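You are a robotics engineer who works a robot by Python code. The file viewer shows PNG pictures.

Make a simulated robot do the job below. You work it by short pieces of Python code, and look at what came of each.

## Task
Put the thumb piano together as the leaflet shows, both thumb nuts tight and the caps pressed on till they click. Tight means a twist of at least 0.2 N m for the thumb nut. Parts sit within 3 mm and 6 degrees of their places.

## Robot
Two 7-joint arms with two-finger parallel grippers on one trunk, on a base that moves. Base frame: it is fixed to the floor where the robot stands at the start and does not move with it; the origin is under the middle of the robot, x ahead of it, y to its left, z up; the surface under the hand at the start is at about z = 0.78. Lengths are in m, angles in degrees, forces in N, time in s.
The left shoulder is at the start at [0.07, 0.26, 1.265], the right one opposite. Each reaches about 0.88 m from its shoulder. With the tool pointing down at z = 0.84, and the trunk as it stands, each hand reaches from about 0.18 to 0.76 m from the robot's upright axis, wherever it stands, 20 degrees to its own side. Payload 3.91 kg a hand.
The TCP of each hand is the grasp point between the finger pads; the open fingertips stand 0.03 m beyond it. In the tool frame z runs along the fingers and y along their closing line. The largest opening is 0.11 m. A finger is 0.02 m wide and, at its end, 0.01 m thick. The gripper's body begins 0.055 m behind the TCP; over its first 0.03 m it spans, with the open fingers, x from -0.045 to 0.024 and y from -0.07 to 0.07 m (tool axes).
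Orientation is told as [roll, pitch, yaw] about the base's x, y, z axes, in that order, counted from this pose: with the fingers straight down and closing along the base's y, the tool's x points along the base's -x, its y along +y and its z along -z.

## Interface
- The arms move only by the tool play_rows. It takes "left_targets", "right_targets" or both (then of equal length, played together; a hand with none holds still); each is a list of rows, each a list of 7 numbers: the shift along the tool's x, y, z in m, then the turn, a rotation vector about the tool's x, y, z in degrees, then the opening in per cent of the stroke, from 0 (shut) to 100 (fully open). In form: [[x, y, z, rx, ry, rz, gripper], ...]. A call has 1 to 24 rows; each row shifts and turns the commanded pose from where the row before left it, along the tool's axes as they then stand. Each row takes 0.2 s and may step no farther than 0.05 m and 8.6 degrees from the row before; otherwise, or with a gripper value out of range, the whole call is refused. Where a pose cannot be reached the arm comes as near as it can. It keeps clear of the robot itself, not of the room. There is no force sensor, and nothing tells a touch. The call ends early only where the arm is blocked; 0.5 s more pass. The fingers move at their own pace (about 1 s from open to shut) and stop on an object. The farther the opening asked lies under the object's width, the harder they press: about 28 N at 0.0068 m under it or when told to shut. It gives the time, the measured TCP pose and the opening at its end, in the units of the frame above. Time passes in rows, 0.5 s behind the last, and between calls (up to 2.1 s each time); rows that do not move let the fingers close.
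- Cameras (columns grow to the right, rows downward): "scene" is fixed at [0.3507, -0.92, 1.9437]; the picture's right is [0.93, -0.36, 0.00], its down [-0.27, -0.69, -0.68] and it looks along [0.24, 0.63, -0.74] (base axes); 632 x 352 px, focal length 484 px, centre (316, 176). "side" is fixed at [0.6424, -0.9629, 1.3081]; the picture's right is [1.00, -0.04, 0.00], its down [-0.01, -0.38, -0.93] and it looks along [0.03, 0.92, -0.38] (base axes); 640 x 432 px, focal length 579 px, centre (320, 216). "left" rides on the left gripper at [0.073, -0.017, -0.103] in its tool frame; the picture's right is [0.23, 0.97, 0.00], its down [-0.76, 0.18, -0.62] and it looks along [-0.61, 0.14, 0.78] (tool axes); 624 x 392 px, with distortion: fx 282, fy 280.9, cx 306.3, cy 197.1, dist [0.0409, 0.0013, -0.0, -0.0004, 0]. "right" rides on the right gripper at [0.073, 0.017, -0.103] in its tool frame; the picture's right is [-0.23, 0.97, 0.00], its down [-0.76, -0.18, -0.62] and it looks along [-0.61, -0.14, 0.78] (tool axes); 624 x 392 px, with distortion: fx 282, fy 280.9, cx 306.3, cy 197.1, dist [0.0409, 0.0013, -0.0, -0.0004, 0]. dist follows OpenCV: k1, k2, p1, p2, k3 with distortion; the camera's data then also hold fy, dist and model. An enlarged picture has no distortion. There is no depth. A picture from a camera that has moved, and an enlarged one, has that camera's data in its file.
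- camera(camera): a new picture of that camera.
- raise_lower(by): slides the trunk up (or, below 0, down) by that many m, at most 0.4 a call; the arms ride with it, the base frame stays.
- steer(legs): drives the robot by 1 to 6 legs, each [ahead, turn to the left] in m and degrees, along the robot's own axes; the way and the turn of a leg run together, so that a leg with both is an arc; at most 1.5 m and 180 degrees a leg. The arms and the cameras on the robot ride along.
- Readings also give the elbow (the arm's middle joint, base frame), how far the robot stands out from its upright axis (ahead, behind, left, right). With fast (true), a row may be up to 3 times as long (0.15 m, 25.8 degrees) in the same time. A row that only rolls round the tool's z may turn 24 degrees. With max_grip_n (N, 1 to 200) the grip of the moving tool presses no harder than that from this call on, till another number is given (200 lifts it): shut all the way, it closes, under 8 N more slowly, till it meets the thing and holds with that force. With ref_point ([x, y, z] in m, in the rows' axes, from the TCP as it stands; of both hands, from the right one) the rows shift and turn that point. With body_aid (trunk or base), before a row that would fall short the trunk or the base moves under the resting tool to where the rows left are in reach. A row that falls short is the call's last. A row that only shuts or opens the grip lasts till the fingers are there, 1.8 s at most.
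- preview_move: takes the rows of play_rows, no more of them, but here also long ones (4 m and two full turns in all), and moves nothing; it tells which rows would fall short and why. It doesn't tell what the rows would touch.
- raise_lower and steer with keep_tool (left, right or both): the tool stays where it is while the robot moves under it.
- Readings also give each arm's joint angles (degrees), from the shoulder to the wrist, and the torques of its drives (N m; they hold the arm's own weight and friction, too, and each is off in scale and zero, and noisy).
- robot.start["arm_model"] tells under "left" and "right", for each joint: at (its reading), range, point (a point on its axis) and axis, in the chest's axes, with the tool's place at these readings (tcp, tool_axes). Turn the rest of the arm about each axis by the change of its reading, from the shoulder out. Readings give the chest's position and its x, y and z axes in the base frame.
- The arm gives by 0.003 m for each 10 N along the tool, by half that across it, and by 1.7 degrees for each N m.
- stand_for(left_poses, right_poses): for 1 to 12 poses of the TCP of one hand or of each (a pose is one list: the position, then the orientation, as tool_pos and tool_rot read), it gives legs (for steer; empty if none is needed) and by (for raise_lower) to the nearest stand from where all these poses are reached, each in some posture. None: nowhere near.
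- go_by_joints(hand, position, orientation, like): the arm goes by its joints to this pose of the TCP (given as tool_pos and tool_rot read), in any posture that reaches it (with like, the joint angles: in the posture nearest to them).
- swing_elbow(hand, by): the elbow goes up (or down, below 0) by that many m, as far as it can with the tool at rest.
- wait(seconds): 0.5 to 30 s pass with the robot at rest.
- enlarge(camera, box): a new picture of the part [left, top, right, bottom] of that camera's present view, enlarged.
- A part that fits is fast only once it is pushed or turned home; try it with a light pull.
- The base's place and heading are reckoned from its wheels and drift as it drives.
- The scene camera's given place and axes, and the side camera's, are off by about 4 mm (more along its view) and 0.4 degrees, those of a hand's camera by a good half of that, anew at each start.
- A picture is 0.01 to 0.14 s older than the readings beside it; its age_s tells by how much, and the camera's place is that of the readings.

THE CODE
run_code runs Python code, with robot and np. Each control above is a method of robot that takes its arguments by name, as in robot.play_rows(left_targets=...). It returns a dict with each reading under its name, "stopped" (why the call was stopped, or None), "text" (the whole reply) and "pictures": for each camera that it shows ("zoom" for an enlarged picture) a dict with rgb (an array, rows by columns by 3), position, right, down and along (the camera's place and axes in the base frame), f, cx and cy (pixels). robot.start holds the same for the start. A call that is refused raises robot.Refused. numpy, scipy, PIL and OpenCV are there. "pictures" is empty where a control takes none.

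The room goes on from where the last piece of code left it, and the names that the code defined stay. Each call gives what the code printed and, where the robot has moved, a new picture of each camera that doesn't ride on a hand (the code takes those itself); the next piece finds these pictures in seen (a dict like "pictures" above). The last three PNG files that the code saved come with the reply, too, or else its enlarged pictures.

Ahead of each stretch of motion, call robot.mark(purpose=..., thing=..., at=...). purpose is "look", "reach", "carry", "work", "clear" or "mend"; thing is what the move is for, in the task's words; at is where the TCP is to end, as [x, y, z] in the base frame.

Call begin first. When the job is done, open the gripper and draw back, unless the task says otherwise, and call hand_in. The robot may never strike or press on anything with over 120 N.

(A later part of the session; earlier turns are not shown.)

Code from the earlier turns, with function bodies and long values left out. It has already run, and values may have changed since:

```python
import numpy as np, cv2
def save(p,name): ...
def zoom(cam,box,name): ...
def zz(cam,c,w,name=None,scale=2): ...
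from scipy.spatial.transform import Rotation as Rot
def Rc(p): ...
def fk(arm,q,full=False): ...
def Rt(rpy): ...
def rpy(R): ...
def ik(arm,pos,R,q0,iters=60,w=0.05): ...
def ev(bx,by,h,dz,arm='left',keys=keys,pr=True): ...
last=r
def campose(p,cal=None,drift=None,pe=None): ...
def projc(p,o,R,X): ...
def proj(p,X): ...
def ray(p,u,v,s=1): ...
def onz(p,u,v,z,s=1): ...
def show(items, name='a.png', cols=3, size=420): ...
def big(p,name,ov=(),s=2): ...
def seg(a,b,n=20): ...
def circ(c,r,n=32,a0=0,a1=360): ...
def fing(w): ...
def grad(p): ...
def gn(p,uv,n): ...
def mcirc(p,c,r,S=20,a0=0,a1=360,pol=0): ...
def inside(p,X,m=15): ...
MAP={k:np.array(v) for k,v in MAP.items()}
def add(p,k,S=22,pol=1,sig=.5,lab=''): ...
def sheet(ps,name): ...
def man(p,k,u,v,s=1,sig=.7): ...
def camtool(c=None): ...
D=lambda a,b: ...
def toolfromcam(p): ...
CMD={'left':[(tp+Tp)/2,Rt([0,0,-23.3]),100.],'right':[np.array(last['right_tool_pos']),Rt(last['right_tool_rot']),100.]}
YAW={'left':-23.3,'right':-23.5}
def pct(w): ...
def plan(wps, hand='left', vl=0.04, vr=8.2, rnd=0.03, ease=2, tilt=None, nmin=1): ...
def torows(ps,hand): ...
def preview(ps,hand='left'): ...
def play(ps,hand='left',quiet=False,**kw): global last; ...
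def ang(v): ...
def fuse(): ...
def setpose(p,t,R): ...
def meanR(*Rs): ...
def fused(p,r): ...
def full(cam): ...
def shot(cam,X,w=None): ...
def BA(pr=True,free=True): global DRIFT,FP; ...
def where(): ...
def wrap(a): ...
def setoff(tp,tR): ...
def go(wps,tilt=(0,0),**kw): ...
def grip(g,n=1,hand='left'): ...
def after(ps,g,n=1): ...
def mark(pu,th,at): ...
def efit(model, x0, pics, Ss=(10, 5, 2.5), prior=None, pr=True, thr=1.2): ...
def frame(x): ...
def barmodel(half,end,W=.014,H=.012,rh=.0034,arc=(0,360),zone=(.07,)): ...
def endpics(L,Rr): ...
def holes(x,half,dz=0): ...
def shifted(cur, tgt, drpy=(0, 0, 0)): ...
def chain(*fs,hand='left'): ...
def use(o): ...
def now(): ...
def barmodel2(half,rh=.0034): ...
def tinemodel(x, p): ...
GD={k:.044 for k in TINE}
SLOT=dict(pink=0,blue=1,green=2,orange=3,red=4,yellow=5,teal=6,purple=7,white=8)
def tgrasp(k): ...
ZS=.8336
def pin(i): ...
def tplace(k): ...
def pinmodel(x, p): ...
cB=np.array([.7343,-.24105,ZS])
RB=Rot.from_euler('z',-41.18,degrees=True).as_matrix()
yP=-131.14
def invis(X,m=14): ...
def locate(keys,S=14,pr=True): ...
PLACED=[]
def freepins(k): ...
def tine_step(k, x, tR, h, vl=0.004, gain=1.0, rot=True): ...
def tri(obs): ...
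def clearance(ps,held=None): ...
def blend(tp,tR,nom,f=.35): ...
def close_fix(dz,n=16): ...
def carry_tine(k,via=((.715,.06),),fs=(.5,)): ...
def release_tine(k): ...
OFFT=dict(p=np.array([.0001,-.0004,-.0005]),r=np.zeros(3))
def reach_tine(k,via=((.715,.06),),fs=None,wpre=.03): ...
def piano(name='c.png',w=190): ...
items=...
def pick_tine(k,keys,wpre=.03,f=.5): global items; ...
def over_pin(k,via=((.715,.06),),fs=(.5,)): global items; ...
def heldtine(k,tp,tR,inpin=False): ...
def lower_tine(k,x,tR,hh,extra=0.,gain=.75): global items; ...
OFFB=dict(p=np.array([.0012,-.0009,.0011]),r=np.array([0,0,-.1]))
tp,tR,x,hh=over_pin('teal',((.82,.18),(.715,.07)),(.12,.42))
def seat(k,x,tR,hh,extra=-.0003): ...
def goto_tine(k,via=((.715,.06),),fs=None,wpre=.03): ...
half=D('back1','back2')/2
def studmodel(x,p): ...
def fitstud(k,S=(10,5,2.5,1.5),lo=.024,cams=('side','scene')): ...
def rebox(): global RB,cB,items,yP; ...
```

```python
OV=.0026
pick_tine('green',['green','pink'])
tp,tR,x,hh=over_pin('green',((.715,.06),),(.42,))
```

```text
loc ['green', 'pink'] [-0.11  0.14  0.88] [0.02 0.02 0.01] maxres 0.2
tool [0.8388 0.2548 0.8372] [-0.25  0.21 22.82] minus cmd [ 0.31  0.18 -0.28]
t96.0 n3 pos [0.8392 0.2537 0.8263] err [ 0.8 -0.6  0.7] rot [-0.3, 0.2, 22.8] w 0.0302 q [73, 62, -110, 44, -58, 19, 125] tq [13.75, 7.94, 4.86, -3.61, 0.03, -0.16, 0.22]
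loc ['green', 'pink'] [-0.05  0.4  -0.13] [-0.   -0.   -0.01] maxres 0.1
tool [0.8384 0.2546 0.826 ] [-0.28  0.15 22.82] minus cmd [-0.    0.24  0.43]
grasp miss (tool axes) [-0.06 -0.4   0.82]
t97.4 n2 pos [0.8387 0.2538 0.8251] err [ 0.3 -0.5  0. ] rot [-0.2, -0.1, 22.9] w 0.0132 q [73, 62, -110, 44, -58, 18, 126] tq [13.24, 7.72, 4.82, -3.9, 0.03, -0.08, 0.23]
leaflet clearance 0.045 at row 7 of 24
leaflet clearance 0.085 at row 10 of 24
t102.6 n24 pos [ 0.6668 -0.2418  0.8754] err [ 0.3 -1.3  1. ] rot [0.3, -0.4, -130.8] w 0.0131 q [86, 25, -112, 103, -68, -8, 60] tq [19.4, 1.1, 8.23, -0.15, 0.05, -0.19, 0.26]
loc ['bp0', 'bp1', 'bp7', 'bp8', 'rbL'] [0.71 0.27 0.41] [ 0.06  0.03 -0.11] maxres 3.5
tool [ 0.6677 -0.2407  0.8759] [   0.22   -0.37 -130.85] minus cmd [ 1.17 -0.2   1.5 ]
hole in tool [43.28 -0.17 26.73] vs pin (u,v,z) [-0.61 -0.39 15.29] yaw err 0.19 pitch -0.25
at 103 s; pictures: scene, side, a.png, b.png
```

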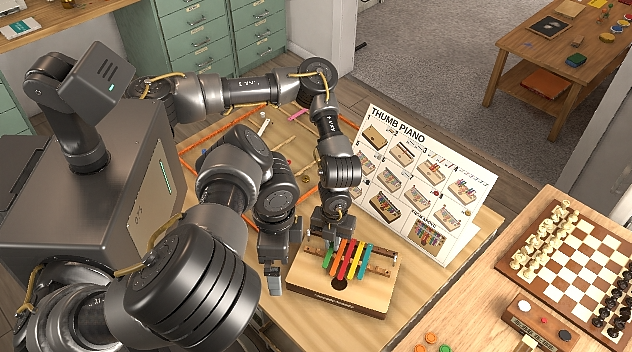

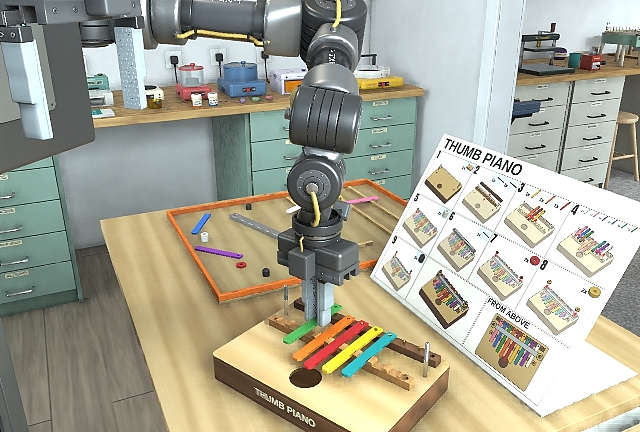

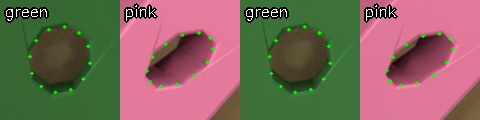

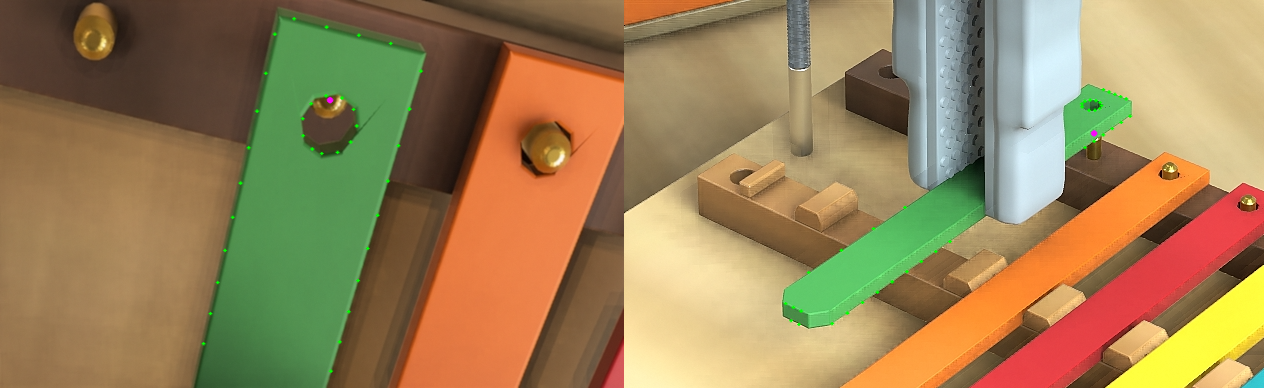

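```python
def seat(k,x,tR,hh,extra=.0003):
    e=RB.T@(x[:3]-pin(SLOT[k]))
    if np.hypot(*e[:2])>.0022: raise RuntimeError('far from pin')
    tp,tR,x,hh2=lower_tine(k,x,tR,hh,extra)
    e=RB.T@(x[:3]-pin(SLOT[k]))
    if np.hypot(*e[:2])>.0012 or e[2]>.009 or abs(hh2[2]-hh[2])>.0012: raise RuntimeError('check seat')
    gap=tp[2]-.03-ZS-.004;mark('clear',k+' tine',now()+[0,0,.05]);p,R,g=CMD['left']
    play(([(p+[0,0,.0007-gap],R,0,YAW['left']),(p+[0,0,.0007-gap],R,pct(.0168),YAW['left'])] if gap<.0002 else grip(pct(.0168))),quiet=True);PLACED.append(k);print('w',last['left_gripper_width'])
seat('green',x,tR,hh)
goto_tine('blue',via=((.56,.03),),fs=(.6,))
big(full('left'),'a.png',[MAP[k] for k in ['blue','sp1','bar1','purple']],s=1)
```

```text
t103.8 n4 pos [ 0.6669 -0.2419  0.866 ] err [-0.1 -1.3 -0.5] rot [0.1, 0.1, -130.8] w 0.0131 q [86, 25, -112, 102, -67, -9, 59] tq [19.02, 1.77, 8.33, -0.51, 0.07, -0.05, 0.24]
loc ['bp0', 'bp1', 'bp7', 'rbL'] [ 0.74  0.99 -0.14] [-0.06 -0.07  0.01] maxres 1.6
tool [ 0.6675 -0.2412  0.8664] [   0.21    0.09 -130.74] minus cmd [ 0.58 -0.54 -0.12]
hole in tool [43.4  -0.17 25.84] vs pin (u,v,z) [-0.52 -0.47  7.05] yaw err 0.11 pitch 0.55
fingertips over neighbours -1.17
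w 0.0172
left hand would fall short: row 8, 9, 11 (row 8: joint 3, 4 at its end (1 is at the shoulder); short by 0.012 m and 1.0 degrees; another posture of the arm reaches the last pose; with body_aid the robot looks for a place from which the rows are in reach)
Traceback (most recent call last):
  File "code59", line 11, in <module>
    goto_tine('blue',via=((.56,.03),),fs=(.6,))
    ~~~~~~~~~^^^^^^^^^^^^^^^^^^^^^^^^^^^^^^^^^^
  File "code56", line 11, in goto_tine
    if 'every row is in reach' not in r['text'] or clearance(ps)<.02: print(r['text']);raise RuntimeError('path')
                                                                                       ^^^^^^^^^^^^^^^^^^^^^^^^^^
RuntimeError: path
at 105 s; pictures: scene, side, b.png
```

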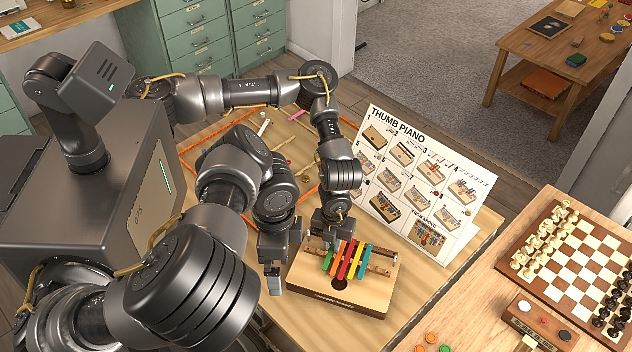

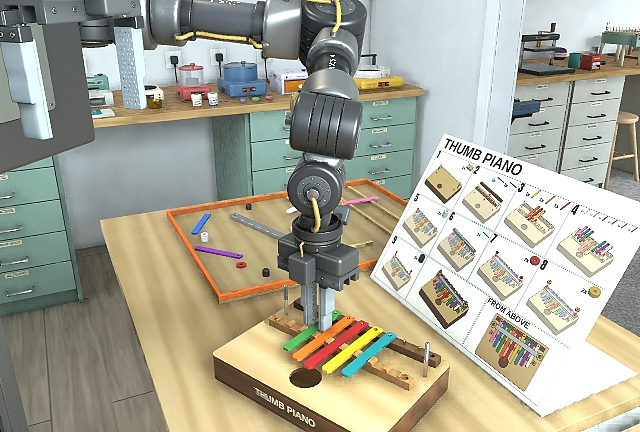

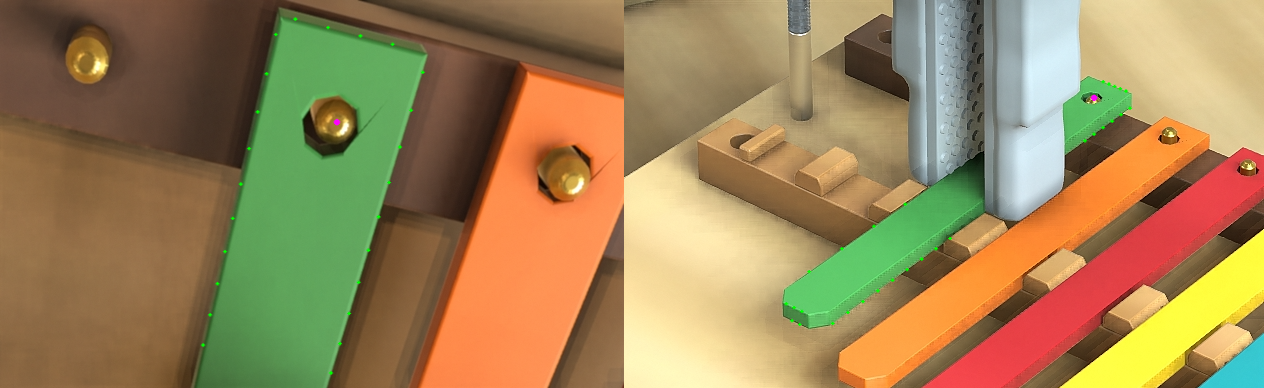

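```python
def reach_tine(k,via=((.715,.06,.925),),fs=None,wpre=.03,top=.045):
    use(OFFT);G,yg=tgrasp(k);a=now();y0=YAW['left'];g=pct(wpre);fs=fs or [.6+.22*i for i in range(len(via))]
    w=[([a[0],a[1],a[2]+.02],y0,CMD['left'][2]),([a[0],a[1],.93],y0+(yg-y0)*.04,g)]+[((list(v)+[.925])[:3],y0+(yg-y0)*f,g) for v,f in zip(via,fs)]+[(G+[0,0,top],yg,g),(G+[0,0,.02],yg,g)]
    return chain(lambda:go(w,rnd=.045,vl=.045,vr=8.5,ease=1),lambda:go([(G+[0,0,.012],yg,g)],vl=.004,ease=0)),G
for via in (((.65,-.03,.915),(.57,.19,.885)),((.67,-.0,.915),(.59,.22,.885))):
    ps,G=reach_tine('blue',via,(.4,.75));preview(ps)
piano()
```

```text
20 rows; every row is in reach
20 rows; every row is in reach
at 105 s; pictures: scene, side, c.png
```

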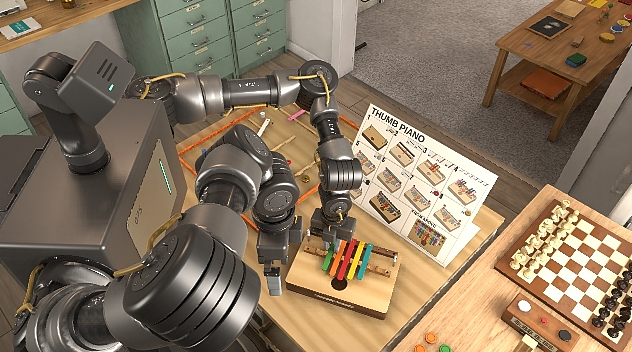

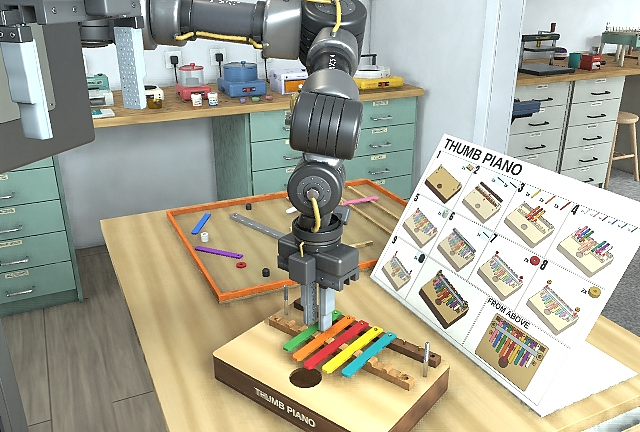

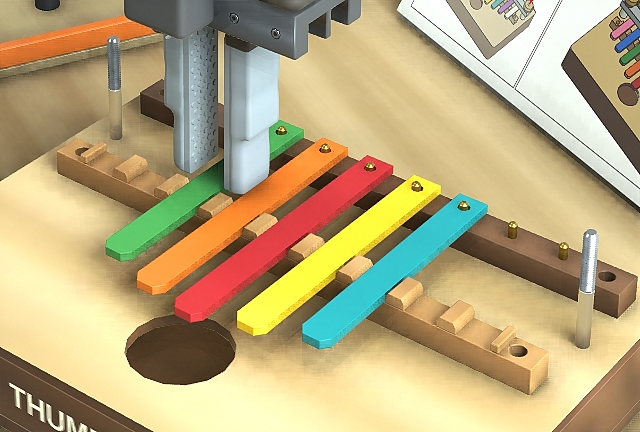

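```python
goto_tine('blue',via=((.65,-.03,.915),(.57,.19,.885)),fs=(.4,.75))
big(full('left'),'b.png',[MAP[k] for k in ['blue','sp1','bar1','purple']],s=1)
items=[];tp,tR=locate(['blue','bar1','sp1'],25);show(items,'a.png',8,120)
```

```text
leaflet clearance 0.138 at row 6 of 20
t109.1 n20 pos [0.4225 0.2706 0.8302] err [ 0.7 -1.2  0.5] rot [-0.1, -0.1, -98.0] w 0.0301 q [92, 127, -135, 123, -52, -23, 4] tq [-6.76, 0.79, 5.72, 1.13, 0.13, -0.16, 0.22]
loc ['blue', 'bar1'] [ 0.26 -0.07  0.17] [ 0.   -0.02 -0.06] maxres 0.6
tool [0.4224 0.2709 0.8298] [ -0.08  -0.09 -98.06] minus cmd [ 0.58 -0.96  0.13]
at 109 s; pictures: scene, side, c.png, b.png, a.png
```

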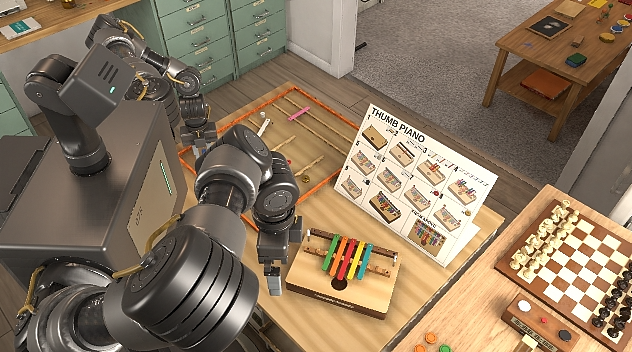

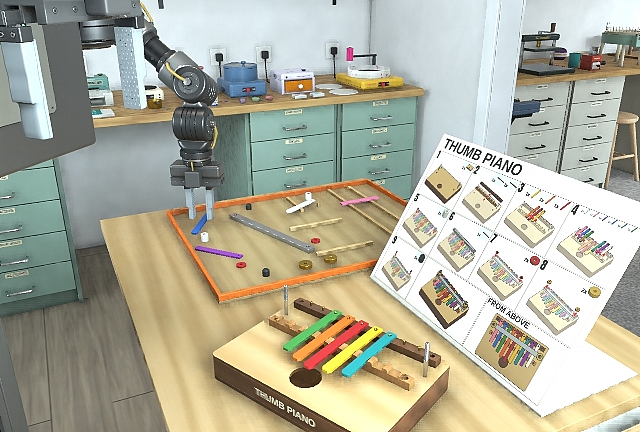

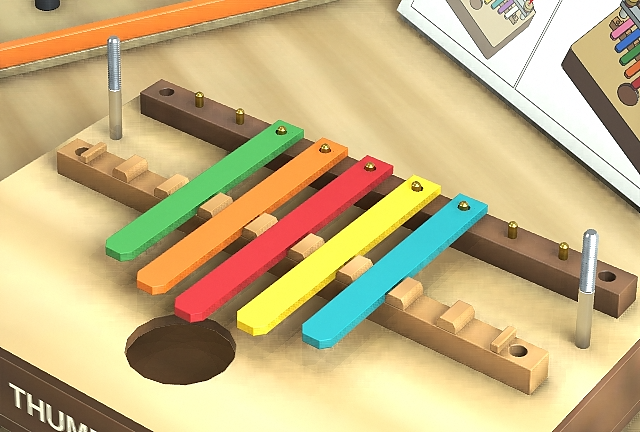

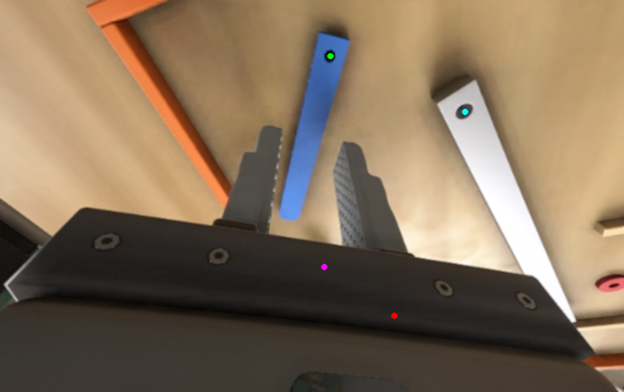

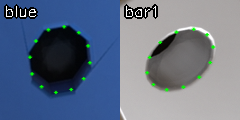

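```python
def carry_tine(k,via=((.715,.06),),fs=(.5,),lift=.04):
    use(OFFB);a=now();y0=YAW['left'];T=tplace(k)
    w=[([a[0],a[1],a[2]+lift],y0,0)]+[((list(v)+[.925])[:3],y0+(yP-y0)*f,0) for v,f in zip(via,fs)]+[([T[0],T[1],.935],yP+(y0-yP)*.02,0),(T+[0,0,.018],yP,0)]
    ps=chain(lambda:go(w,rnd=.035,vl=.047,vr=8.5,ease=1),lambda:go([(T+[0,0,.0105],yP,0)],vl=.003,ease=0))
    return ps,T
rebox()
pick_tine('blue',['blue','bar1'],f=.7)
tp,tR,x,hh=over_pin('blue',((.57,.19,.885),(.655,-.03,.925)),(.25,.6))
```

```text
studL [ 0.6211 -0.1832  0.8743] moved [-0.03 -0.01 -0.01]
studR [ 0.805  -0.3429  0.8744] moved [-0.02  0.01 -0.  ]
efit n 515 med 0.25 in1px 0.95
rail [ 0.7325 -0.2399  0.8336] -40.93806495767106 moved [-0.19 -0.25  0.01]
[array([-0.1213, -0.0302,  0.0407]), array([ 0.1223, -0.0303,  0.0408])]
loc ['blue', 'bar1'] [ 0.22 -0.01  0.2 ] [ 0.   -0.02 -0.08] maxres 0.8
tool [0.4223 0.2709 0.8298] [ -0.08  -0.09 -98.09] minus cmd [ 0.54 -0.9   0.15]
t110.3 n4 pos [0.4218 0.2703 0.8167] err [ 0.3 -1.9 -0.5] rot [-0.1, 0.0, -97.9] w 0.0301 q [94, 127, -138, 121, -50, -23, 2] tq [-6.92, -0.6, 5.69, 1.22, 0.07, -0.2, 0.24]
loc ['blue', 'bar1'] [ 0.32 -0.77  0.47] [ 0.   -0.02 -0.09] maxres 0.8
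tool [0.4215 0.2705 0.8172] [ -0.12   0.   -98.05] minus cmd [ 0.07 -1.68 -0.04]
grasp miss (tool axes) [0.96 0.2  0.  ]
t111.8 n1 pos [0.4218 0.2701 0.8168] err [ 0.3 -2.1 -0.4] rot [-0.2, -0.1, -97.9] w 0.0131 q [94, 126, -138, 121, -50, -23, 2] tq [-7.46, -0.51, 5.98, 1.58, 0.06, -0.23, 0.32]
leaflet clearance 0.139 at row 9 of 19
t116.0 n19 pos [ 0.6503 -0.2255  0.8763] err [ 2.1 -0.3  1.9] rot [0.2, 0.0, -130.8] w 0.013 q [87, 27, -113, 108, -68, -10, 63] tq [18.69, 1.81, 8.14, 0.09, 0.04, -0.18, 0.29]
loc ['bp0', 'bp7', 'rbL'] [ 0.24  0.52 -1.38] [0.09 0.1  0.12] maxres 2.4
tool [ 0.6508 -0.2251  0.875 ] [   0.07   -0.06 -130.7 ] minus cmd [2.55 0.1  0.58]
hole in tool [45.61 -0.19 26.42] vs pin (u,v,z) [ 0.06  3.21 14.91] yaw err 0.11 pitch -0.06
at 116 s; pictures: scene, side, a.png, b.png
```

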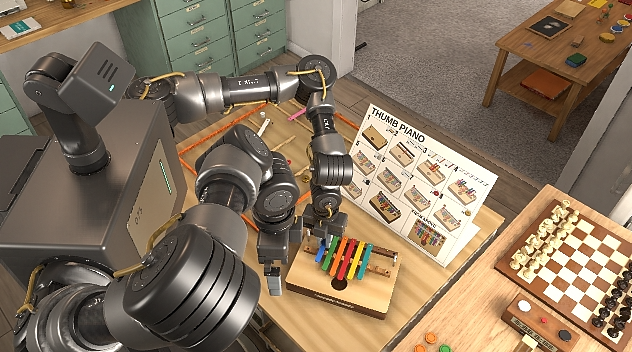

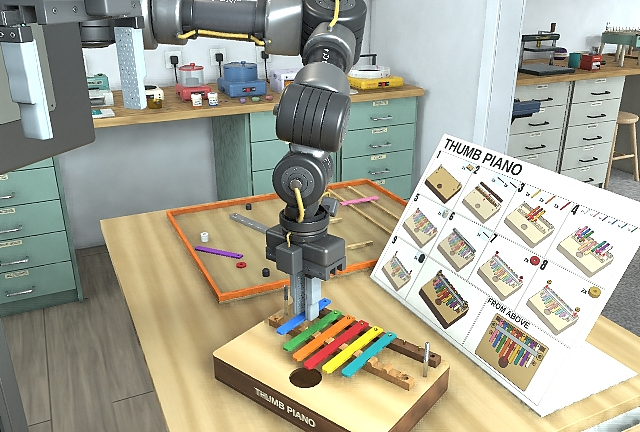

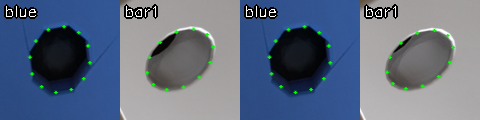

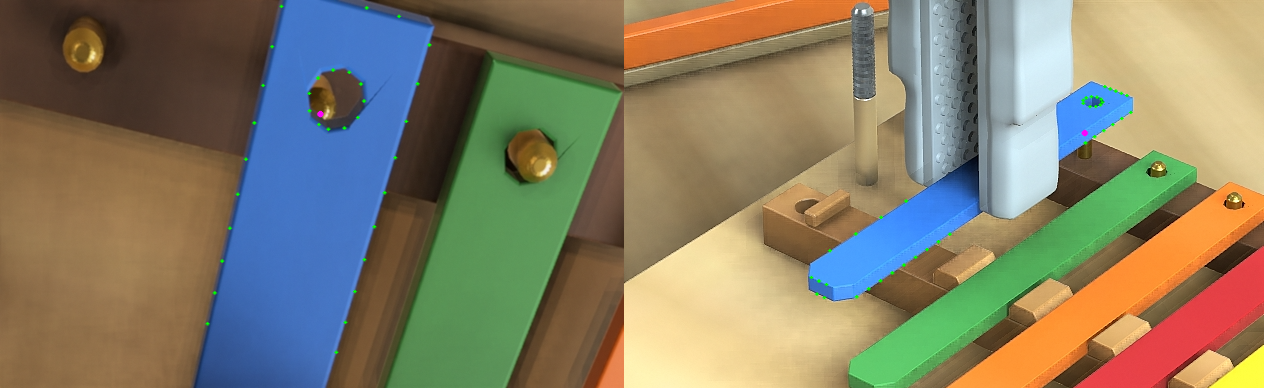

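```python
def approach(k,x,tp,tR,h=.0124,f=.5):
    # correct the part's own offset fully, the arm's tracking error only in part
    global items
    tr=(tp-CMD['left'][0]-OFFB['p'])*(1-f);xx=x.copy();xx[:2]-=tr[:2]
    play(tine_step(k,xx,tR,h,vl=.0015))
    items=[];tp,tR=locate(freepins(k),20);x,hh=heldtine(k,tp,tR);return tp,tR,x,hh
tp,tR,x,hh=approach('blue',x,tp,tR)
```

```text
t116.9 n3 pos [ 0.6484 -0.2279  0.873 ] err [ 1.7 -0.9  1.1] rot [0.2, 0.0, -130.8] w 0.013 q [86, 26, -113, 108, -68, -11, 63] tq [18.34, 0.87, 7.9, -0.23, 0.08, -0.22, 0.27]
loc ['bp0', 'rbL'] [0.64 1.19 0.82] [ 0.03 -0.   -0.02] maxres 1.2
tool [ 0.649  -0.2269  0.8739] [   0.2    -0.   -130.85] minus cmd [2.29 0.1  2.08]
hole in tool [45.38  0.03 27.74] vs pin (u,v,z) [ 0.34  0.43 12.6 ] yaw err -0.05 pitch -0.02
at 117 s; pictures: scene, side, b.png
```

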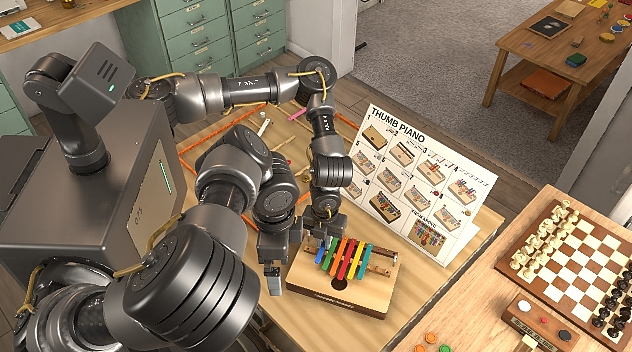

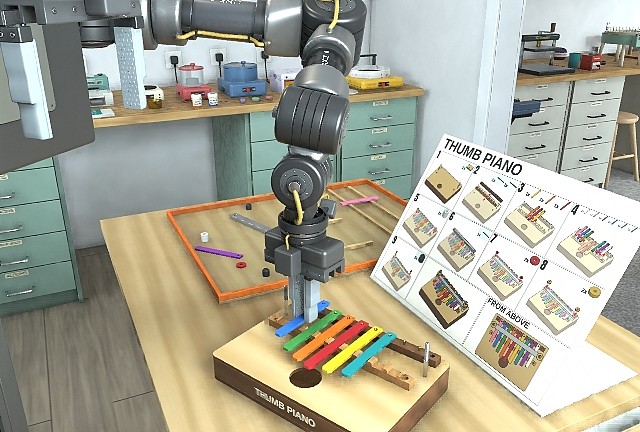

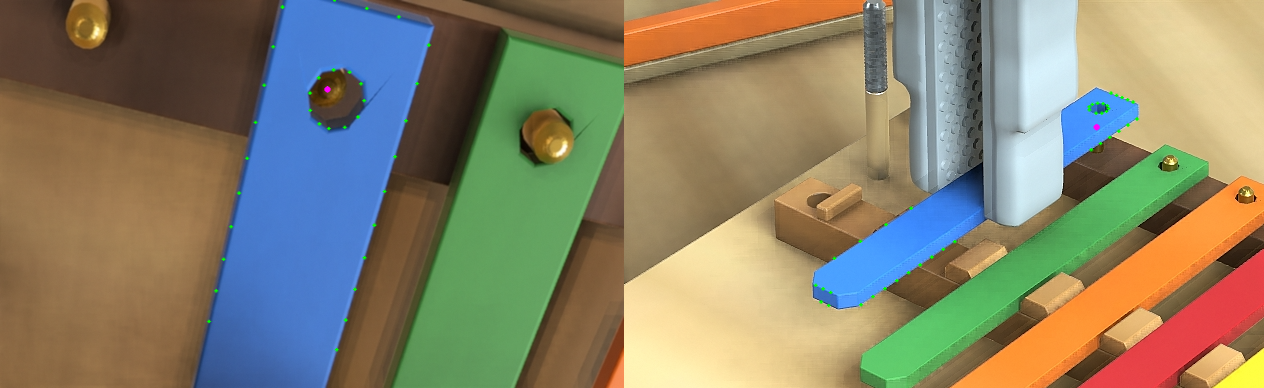

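```python
def seat(k,x,tR,hh,ov=.003,extra=.0003):
    global items
    e=RB.T@(x[:3]-pin(SLOT[k]))
    if np.hypot(*e[:2])>.002: raise RuntimeError('far from pin')
    play(tine_step(k,x,tR,.004+ov+extra,vl=.002,gain=.75))
    items=[];tp,tR=locate(freepins(k),20);x,hh2=heldtine(k,tp,tR,True)
    e=RB.T@(x[:3]-pin(SLOT[k]));gap=(tp[2]-.03-ZS-.004+e[2]-ov-.004)/2;print('gap',round(gap*1000,2))
    if np.hypot(*e[:2])>.0012 or e[2]>.009: raise RuntimeError('check seat')
    mark('clear',k+' tine',now()+[0,0,.05]);p,R,g=CMD['left']
    play(([(p+[0,0,.0005-gap],R,0,YAW['left']),(p+[0,0,.0005-gap],R,pct(.0168),YAW['left'])] if gap<0 else grip(pct(.0168))),quiet=True);PLACED.append(k);print('w',last['left_gripper_width'])
seat('blue',x,tR,hh)
goto_tine('pink',via=((.715,.06),))
big(full('left'),'a.png',[MAP[k] for k in ['pink']],s=1)
```

```text
t117.9 n3 pos [ 0.6484 -0.228   0.8672] err [ 2.  -0.8  0.6] rot [-0.3, -0.3, -130.8] w 0.013 q [86, 26, -113, 107, -67, -10, 62] tq [18.37, 1.04, 7.87, -0.33, 0.09, -0.19, 0.2]
loc ['bp0', 'rbL'] [0.34 0.84 0.67] [ 0.02 -0.   -0.02] maxres 0.8
tool [ 0.6484 -0.2268  0.8681] [  -0.33   -0.26 -130.79] minus cmd [2.1  0.34 1.53]
hole in tool [45.36  0.17 28.12] vs pin (u,v,z) [-0.29  0.02  6.16] yaw err -0.2 pitch -0.25
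gap -0.18
w 0.0171
leaflet clearance 0.089 at row 10 of 24
t124.0 n24 pos [0.8011 0.3774 0.8372] err [ 0.9 -0.6 -0.5] rot [0.2, 0.2, 22.8] w 0.0298 q [69, 63, -125, 26, -51, 40, 116] tq [11.51, 10.35, 2.44, -6.09, -0.05, -0.18, 0.26]
at 124 s; pictures: scene, side, b.png, c.png, a.png
```

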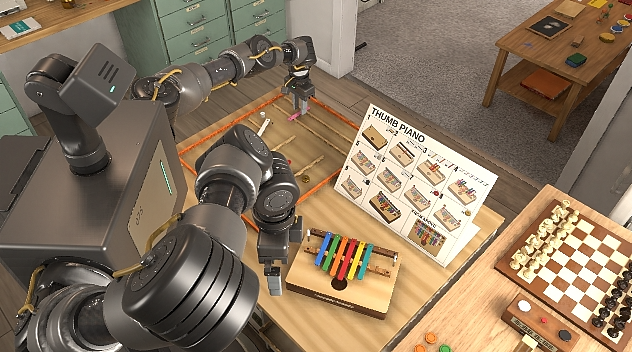

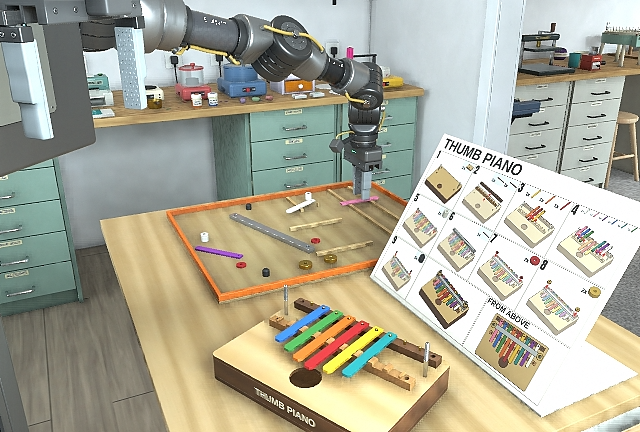

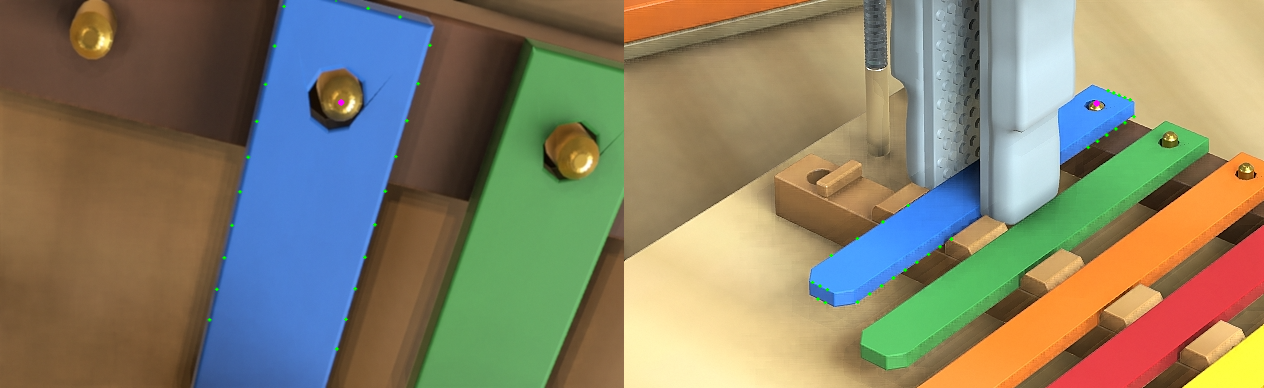

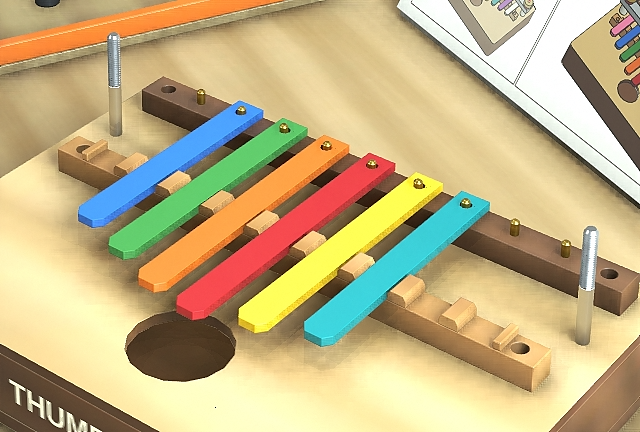

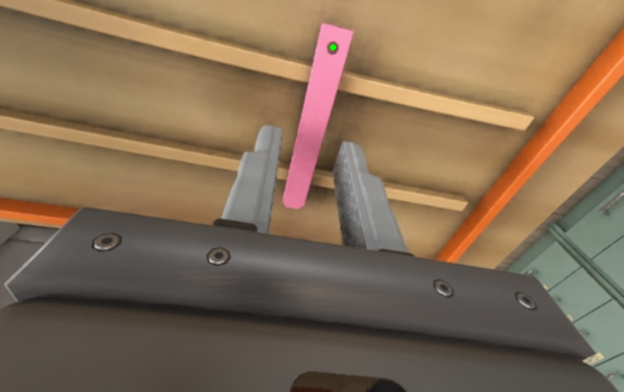

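```python
import inspect
def inhand(k):
    tp,tR=toolfromcam(full('left'));h=tp+tR@[GD[k],0,.03-OV];p=shot('left',h);u,_,_,_=mcirc(p,h,.00262,40)
    o,d=ray(p,*u);o=tR.T@(o-tp);d=tR.T@d;h=o+d*(.03-OV-.0002-o[2])/d[2];print('hole in hand',h*1000);GD[k]=float(h[0])
_shot=shot
def shot(cam,X,w=None):
    if cam=='left' and len(X)==2 and tuple(X)==(328,82): X=(330,82-(GD[CURK[0]]-.044)*2300)
    return _shot(cam,X,w)
CURK=['pink']
OFFB=dict(p=np.array([.0016,-.0003,.0012]),r=np.array([0,0,0.]))
rebox()
pick_tine('pink',['pink']);inhand('pink')
big(shot('side',now()+[0,0,-.025],50),'c.png',s=1)
tp,tR,x,hh=over_pin('pink',((.715,.06),),(.5,))
```

```text
studL [ 0.6211 -0.1832  0.8743] moved [-0.01  0.01 -0.01]
studR [ 0.805  -0.3429  0.8744] moved [-0.   -0.02 -0.  ]
efit n 493 med 0.24 in1px 0.95
rail [ 0.7333 -0.2405  0.8336] -40.941402696341235 moved [ 0.81 -0.63  0.03]
[array([-0.1223, -0.0303,  0.0407]), array([ 0.1213, -0.0304,  0.0408])]
loc ['pink'] [-0.35 -0.09 -0.05] [-0.  0. -0.] maxres 0.1
tool [0.8004 0.3776 0.8368] [ 0.21  0.23 22.73] minus cmd [ 0.21 -0.41 -0.87]
t124.9 n3 pos [0.8006 0.3777 0.8245] err [ 0.5 -0.3 -1.4] rot [-0.3, -0.2, 22.8] w 0.0298 q [66, 62, -125, 23, -48, 42, 118] tq [11.49, 11.68, 2.33, -6.15, 0.02, -0.21, 0.2]
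loc ['pink'] [0.62 0.14 0.09] [ 0. -0.  0.] maxres 0.1
tool [0.8004 0.3779 0.8242] [-0.27 -0.1  22.78] minus cmd [ 0.3  -0.11 -1.62]
grasp miss (tool axes) [ 0.25 -0.22 -0.94]
t126.5 n2 pos [0.8006 0.3775 0.825 ] err [ 0.5 -0.5 -1.5] rot [-0.2, 0.0, 23.0] w 0.013 q [66, 62, -125, 23, -48, 43, 118] tq [12.05, 11.53, 1.79, -6.51, -0.1, -0.17, 0.17]
hole in hand [47.7685 -0.1879 27.2   ]
leaflet clearance 0.088 at row 11 of 24
t131.8 n24 pos [ 0.6303 -0.2143  0.8761] err [ 2.3 -0.8  1.8] rot [-0.2, -0.3, -130.8] w 0.013 q [89, 27, -116, 114, -66, -11, 68] tq [17.68, 0.51, 7.89, -0.28, 0.1, -0.12, 0.23]
loc ['rbL'] [-0.13  0.78 -0.05] [0.01 0.   0.  ] maxres 0.1
tool [ 0.6294 -0.2138  0.8758] [  -0.18   -0.27 -130.8 ] minus cmd [ 1.36 -0.25  1.54]
hole in tool [47.66 -0.11 27.35] vs pin (u,v,z) [-0.49 -0.36 14.66] yaw err 0.24 pitch -0.26
at 132 s; pictures: scene, side, a.png, c.png, b.png
```

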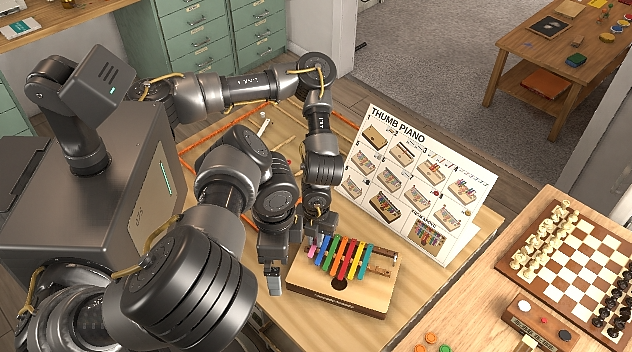

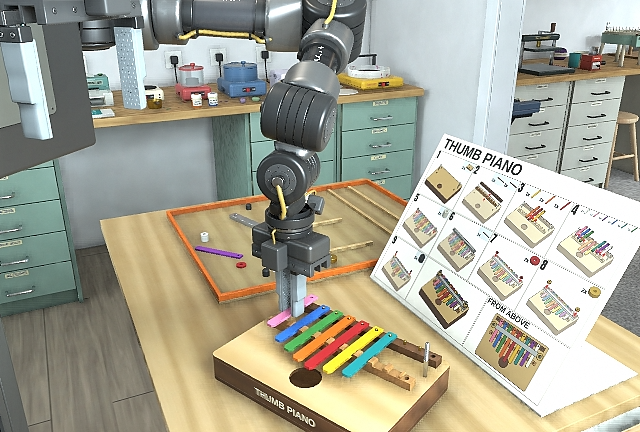

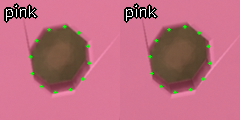

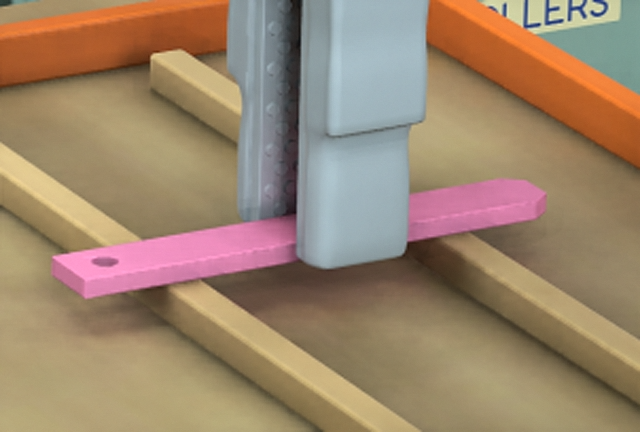

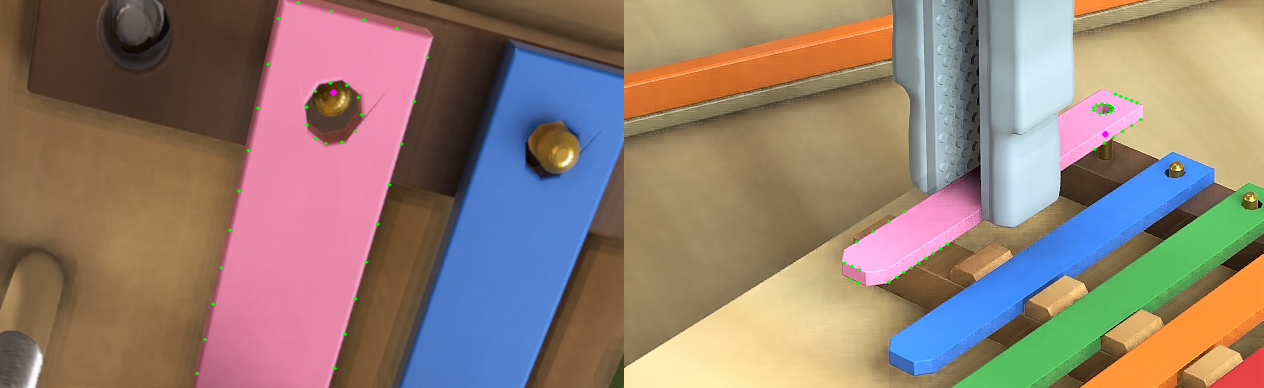

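```python
x[:3]+=RB@[0,.0004,0]
seat('pink',x,tR,hh)
for via,top in ((((.64,-.05,.915),(.56,.08,.875)),.035),(((.66,-.03,.915),(.58,.13,.87)),.03)):
    ps,G=reach_tine('purple',via,(.4,.8),top=top);preview(ps)
piano()
```

```text
t132.9 n4 pos [ 0.6283 -0.2127  0.8685] err [0.2 1.  1.7] rot [0.5, 0.0, -130.8] w 0.013 q [88, 27, -116, 114, -65, -13, 67] tq [15.68, 0.88, 6.3, -0.01, 0.21, -0.05, 0.23]
loc ['rbL'] [ 0.88 -0.74  0.  ] [-0.01 -0.01 -0.01] maxres 0.2
tool [ 0.6289 -0.2139  0.8689] [   0.56   -0.03 -130.81] minus cmd [ 0.76 -0.25  2.09]
hole in tool [47.64 -0.2  26.82] vs pin (u,v,z) [-0.53 -0.76  8.43] yaw err 0.24 pitch -0.02
gap 1.36
w 0.0167
15 rows; every row is in reach
16 rows; every row is in reach
at 134 s; pictures: scene, side, b.png, c.png
```

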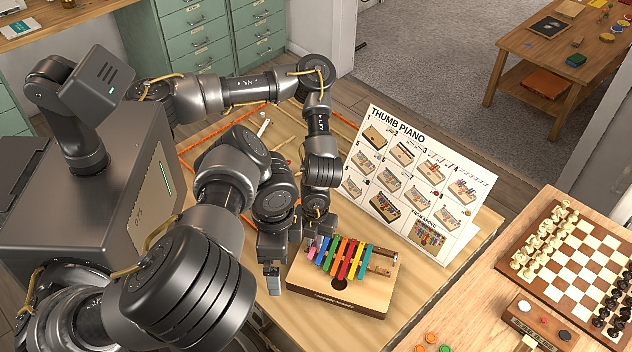

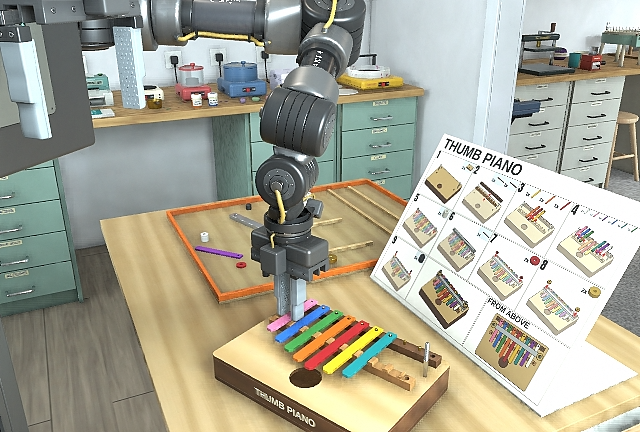

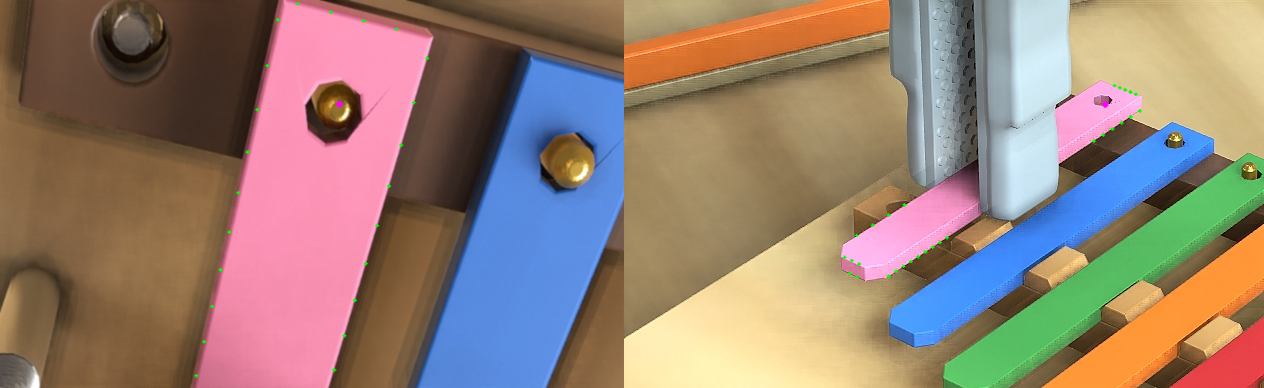

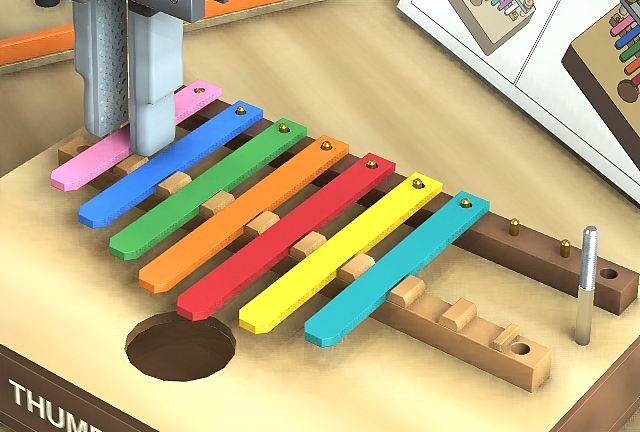

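```python
big(shot('side',pin(0)+[-.025,-.03,0.003],65),'a.png');big(shot('left',(320,110),260),'b.png');big(shot('scene',pin(0)+[-.025,-.03,0.003],55),'c.png')
print(last['left_joint torques'])
```

```text
[17.27, 1.13, 7.04, -0.88, 0.49, -0.63, 0.28]
at 134 s; pictures: a.png, b.png, c.png
```

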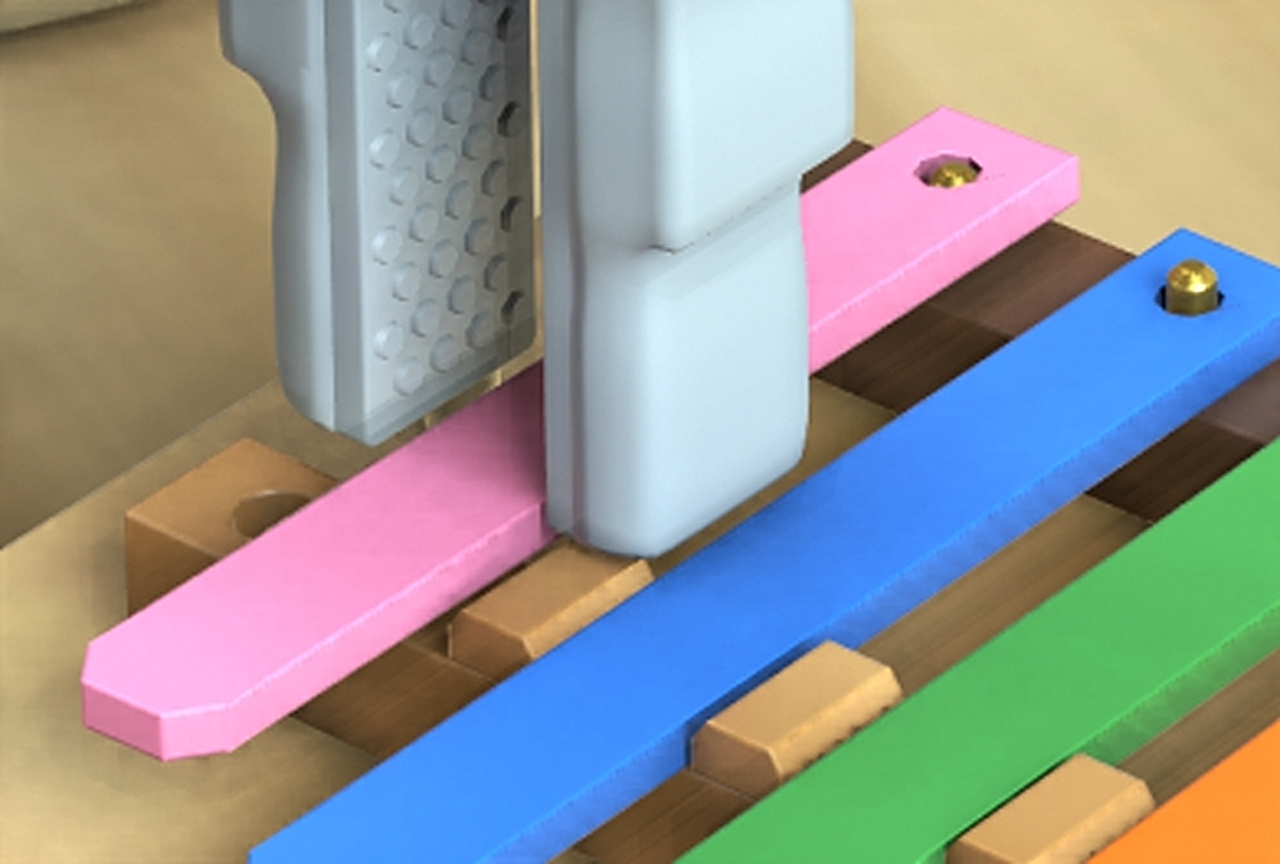

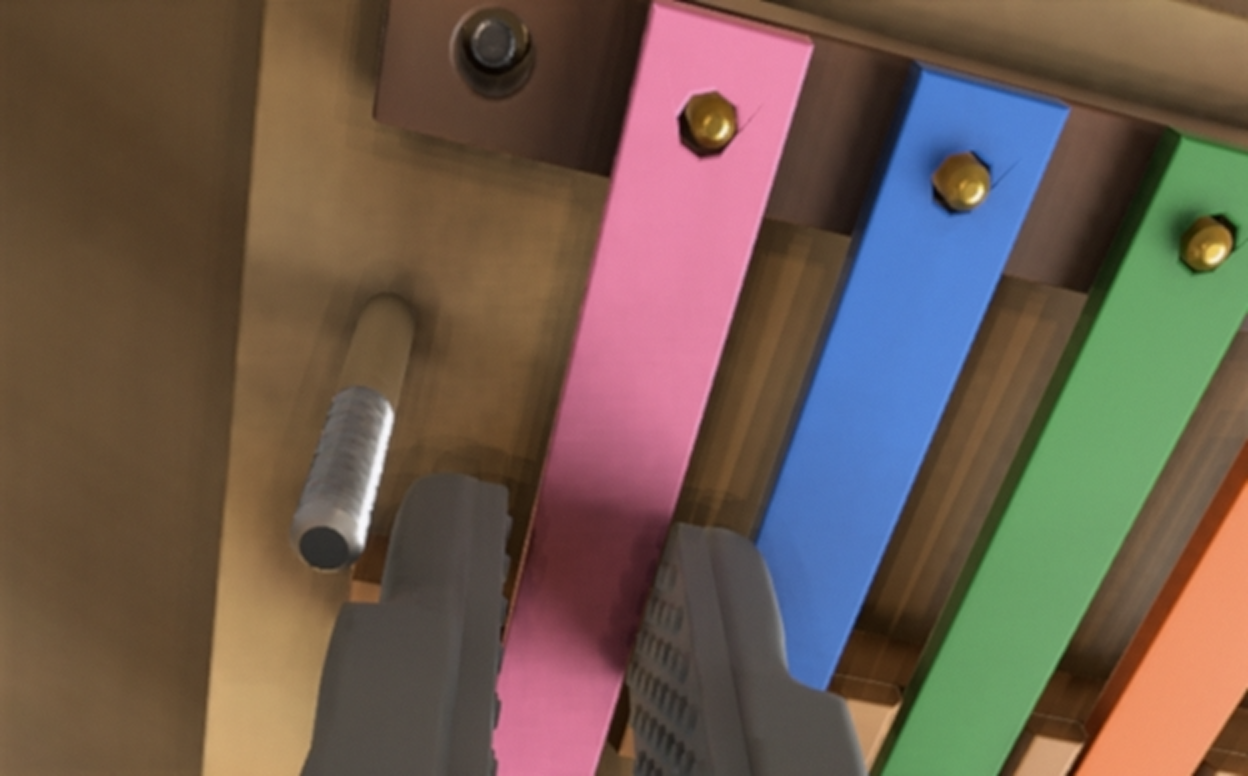

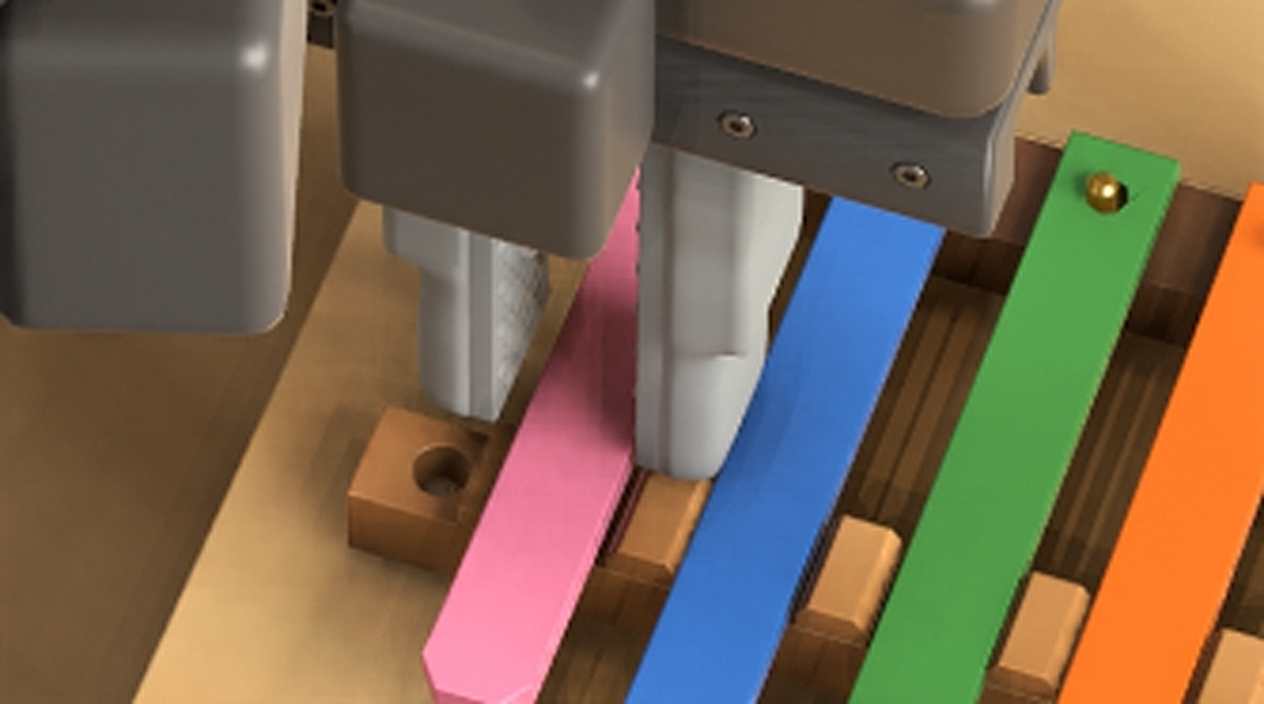

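```python
p,R,g=CMD['left'];mark('mend','pink tine',now()+RB@[.002,0,.001])
play([(p+RB@[.0005,0,.0016],R,g,YAW['left']),(p+RB@[.0014,0,.0016],R,g,YAW['left']),(p+RB@[.0021,0,.0016],R,g,YAW['left'])])
big(shot('side',pin(0)+[-.025,-.03,0.003],65),'a.png',s=1);big(shot('left',(320,110),260),'b.png',s=1)
```

```text
t134.5 n3 pos [ 0.6301 -0.2162  0.8689] err [ 0.4 -1.1  0.5] rot [-0.1, -0.2, -130.8] w 0.0171 q [88, 27, -116, 113, -65, -12, 67] tq [18.06, 0.61, 7.77, -0.41, 0.08, -0.23, 0.25]
at 134 s; pictures: scene, side, a.png, b.png
```

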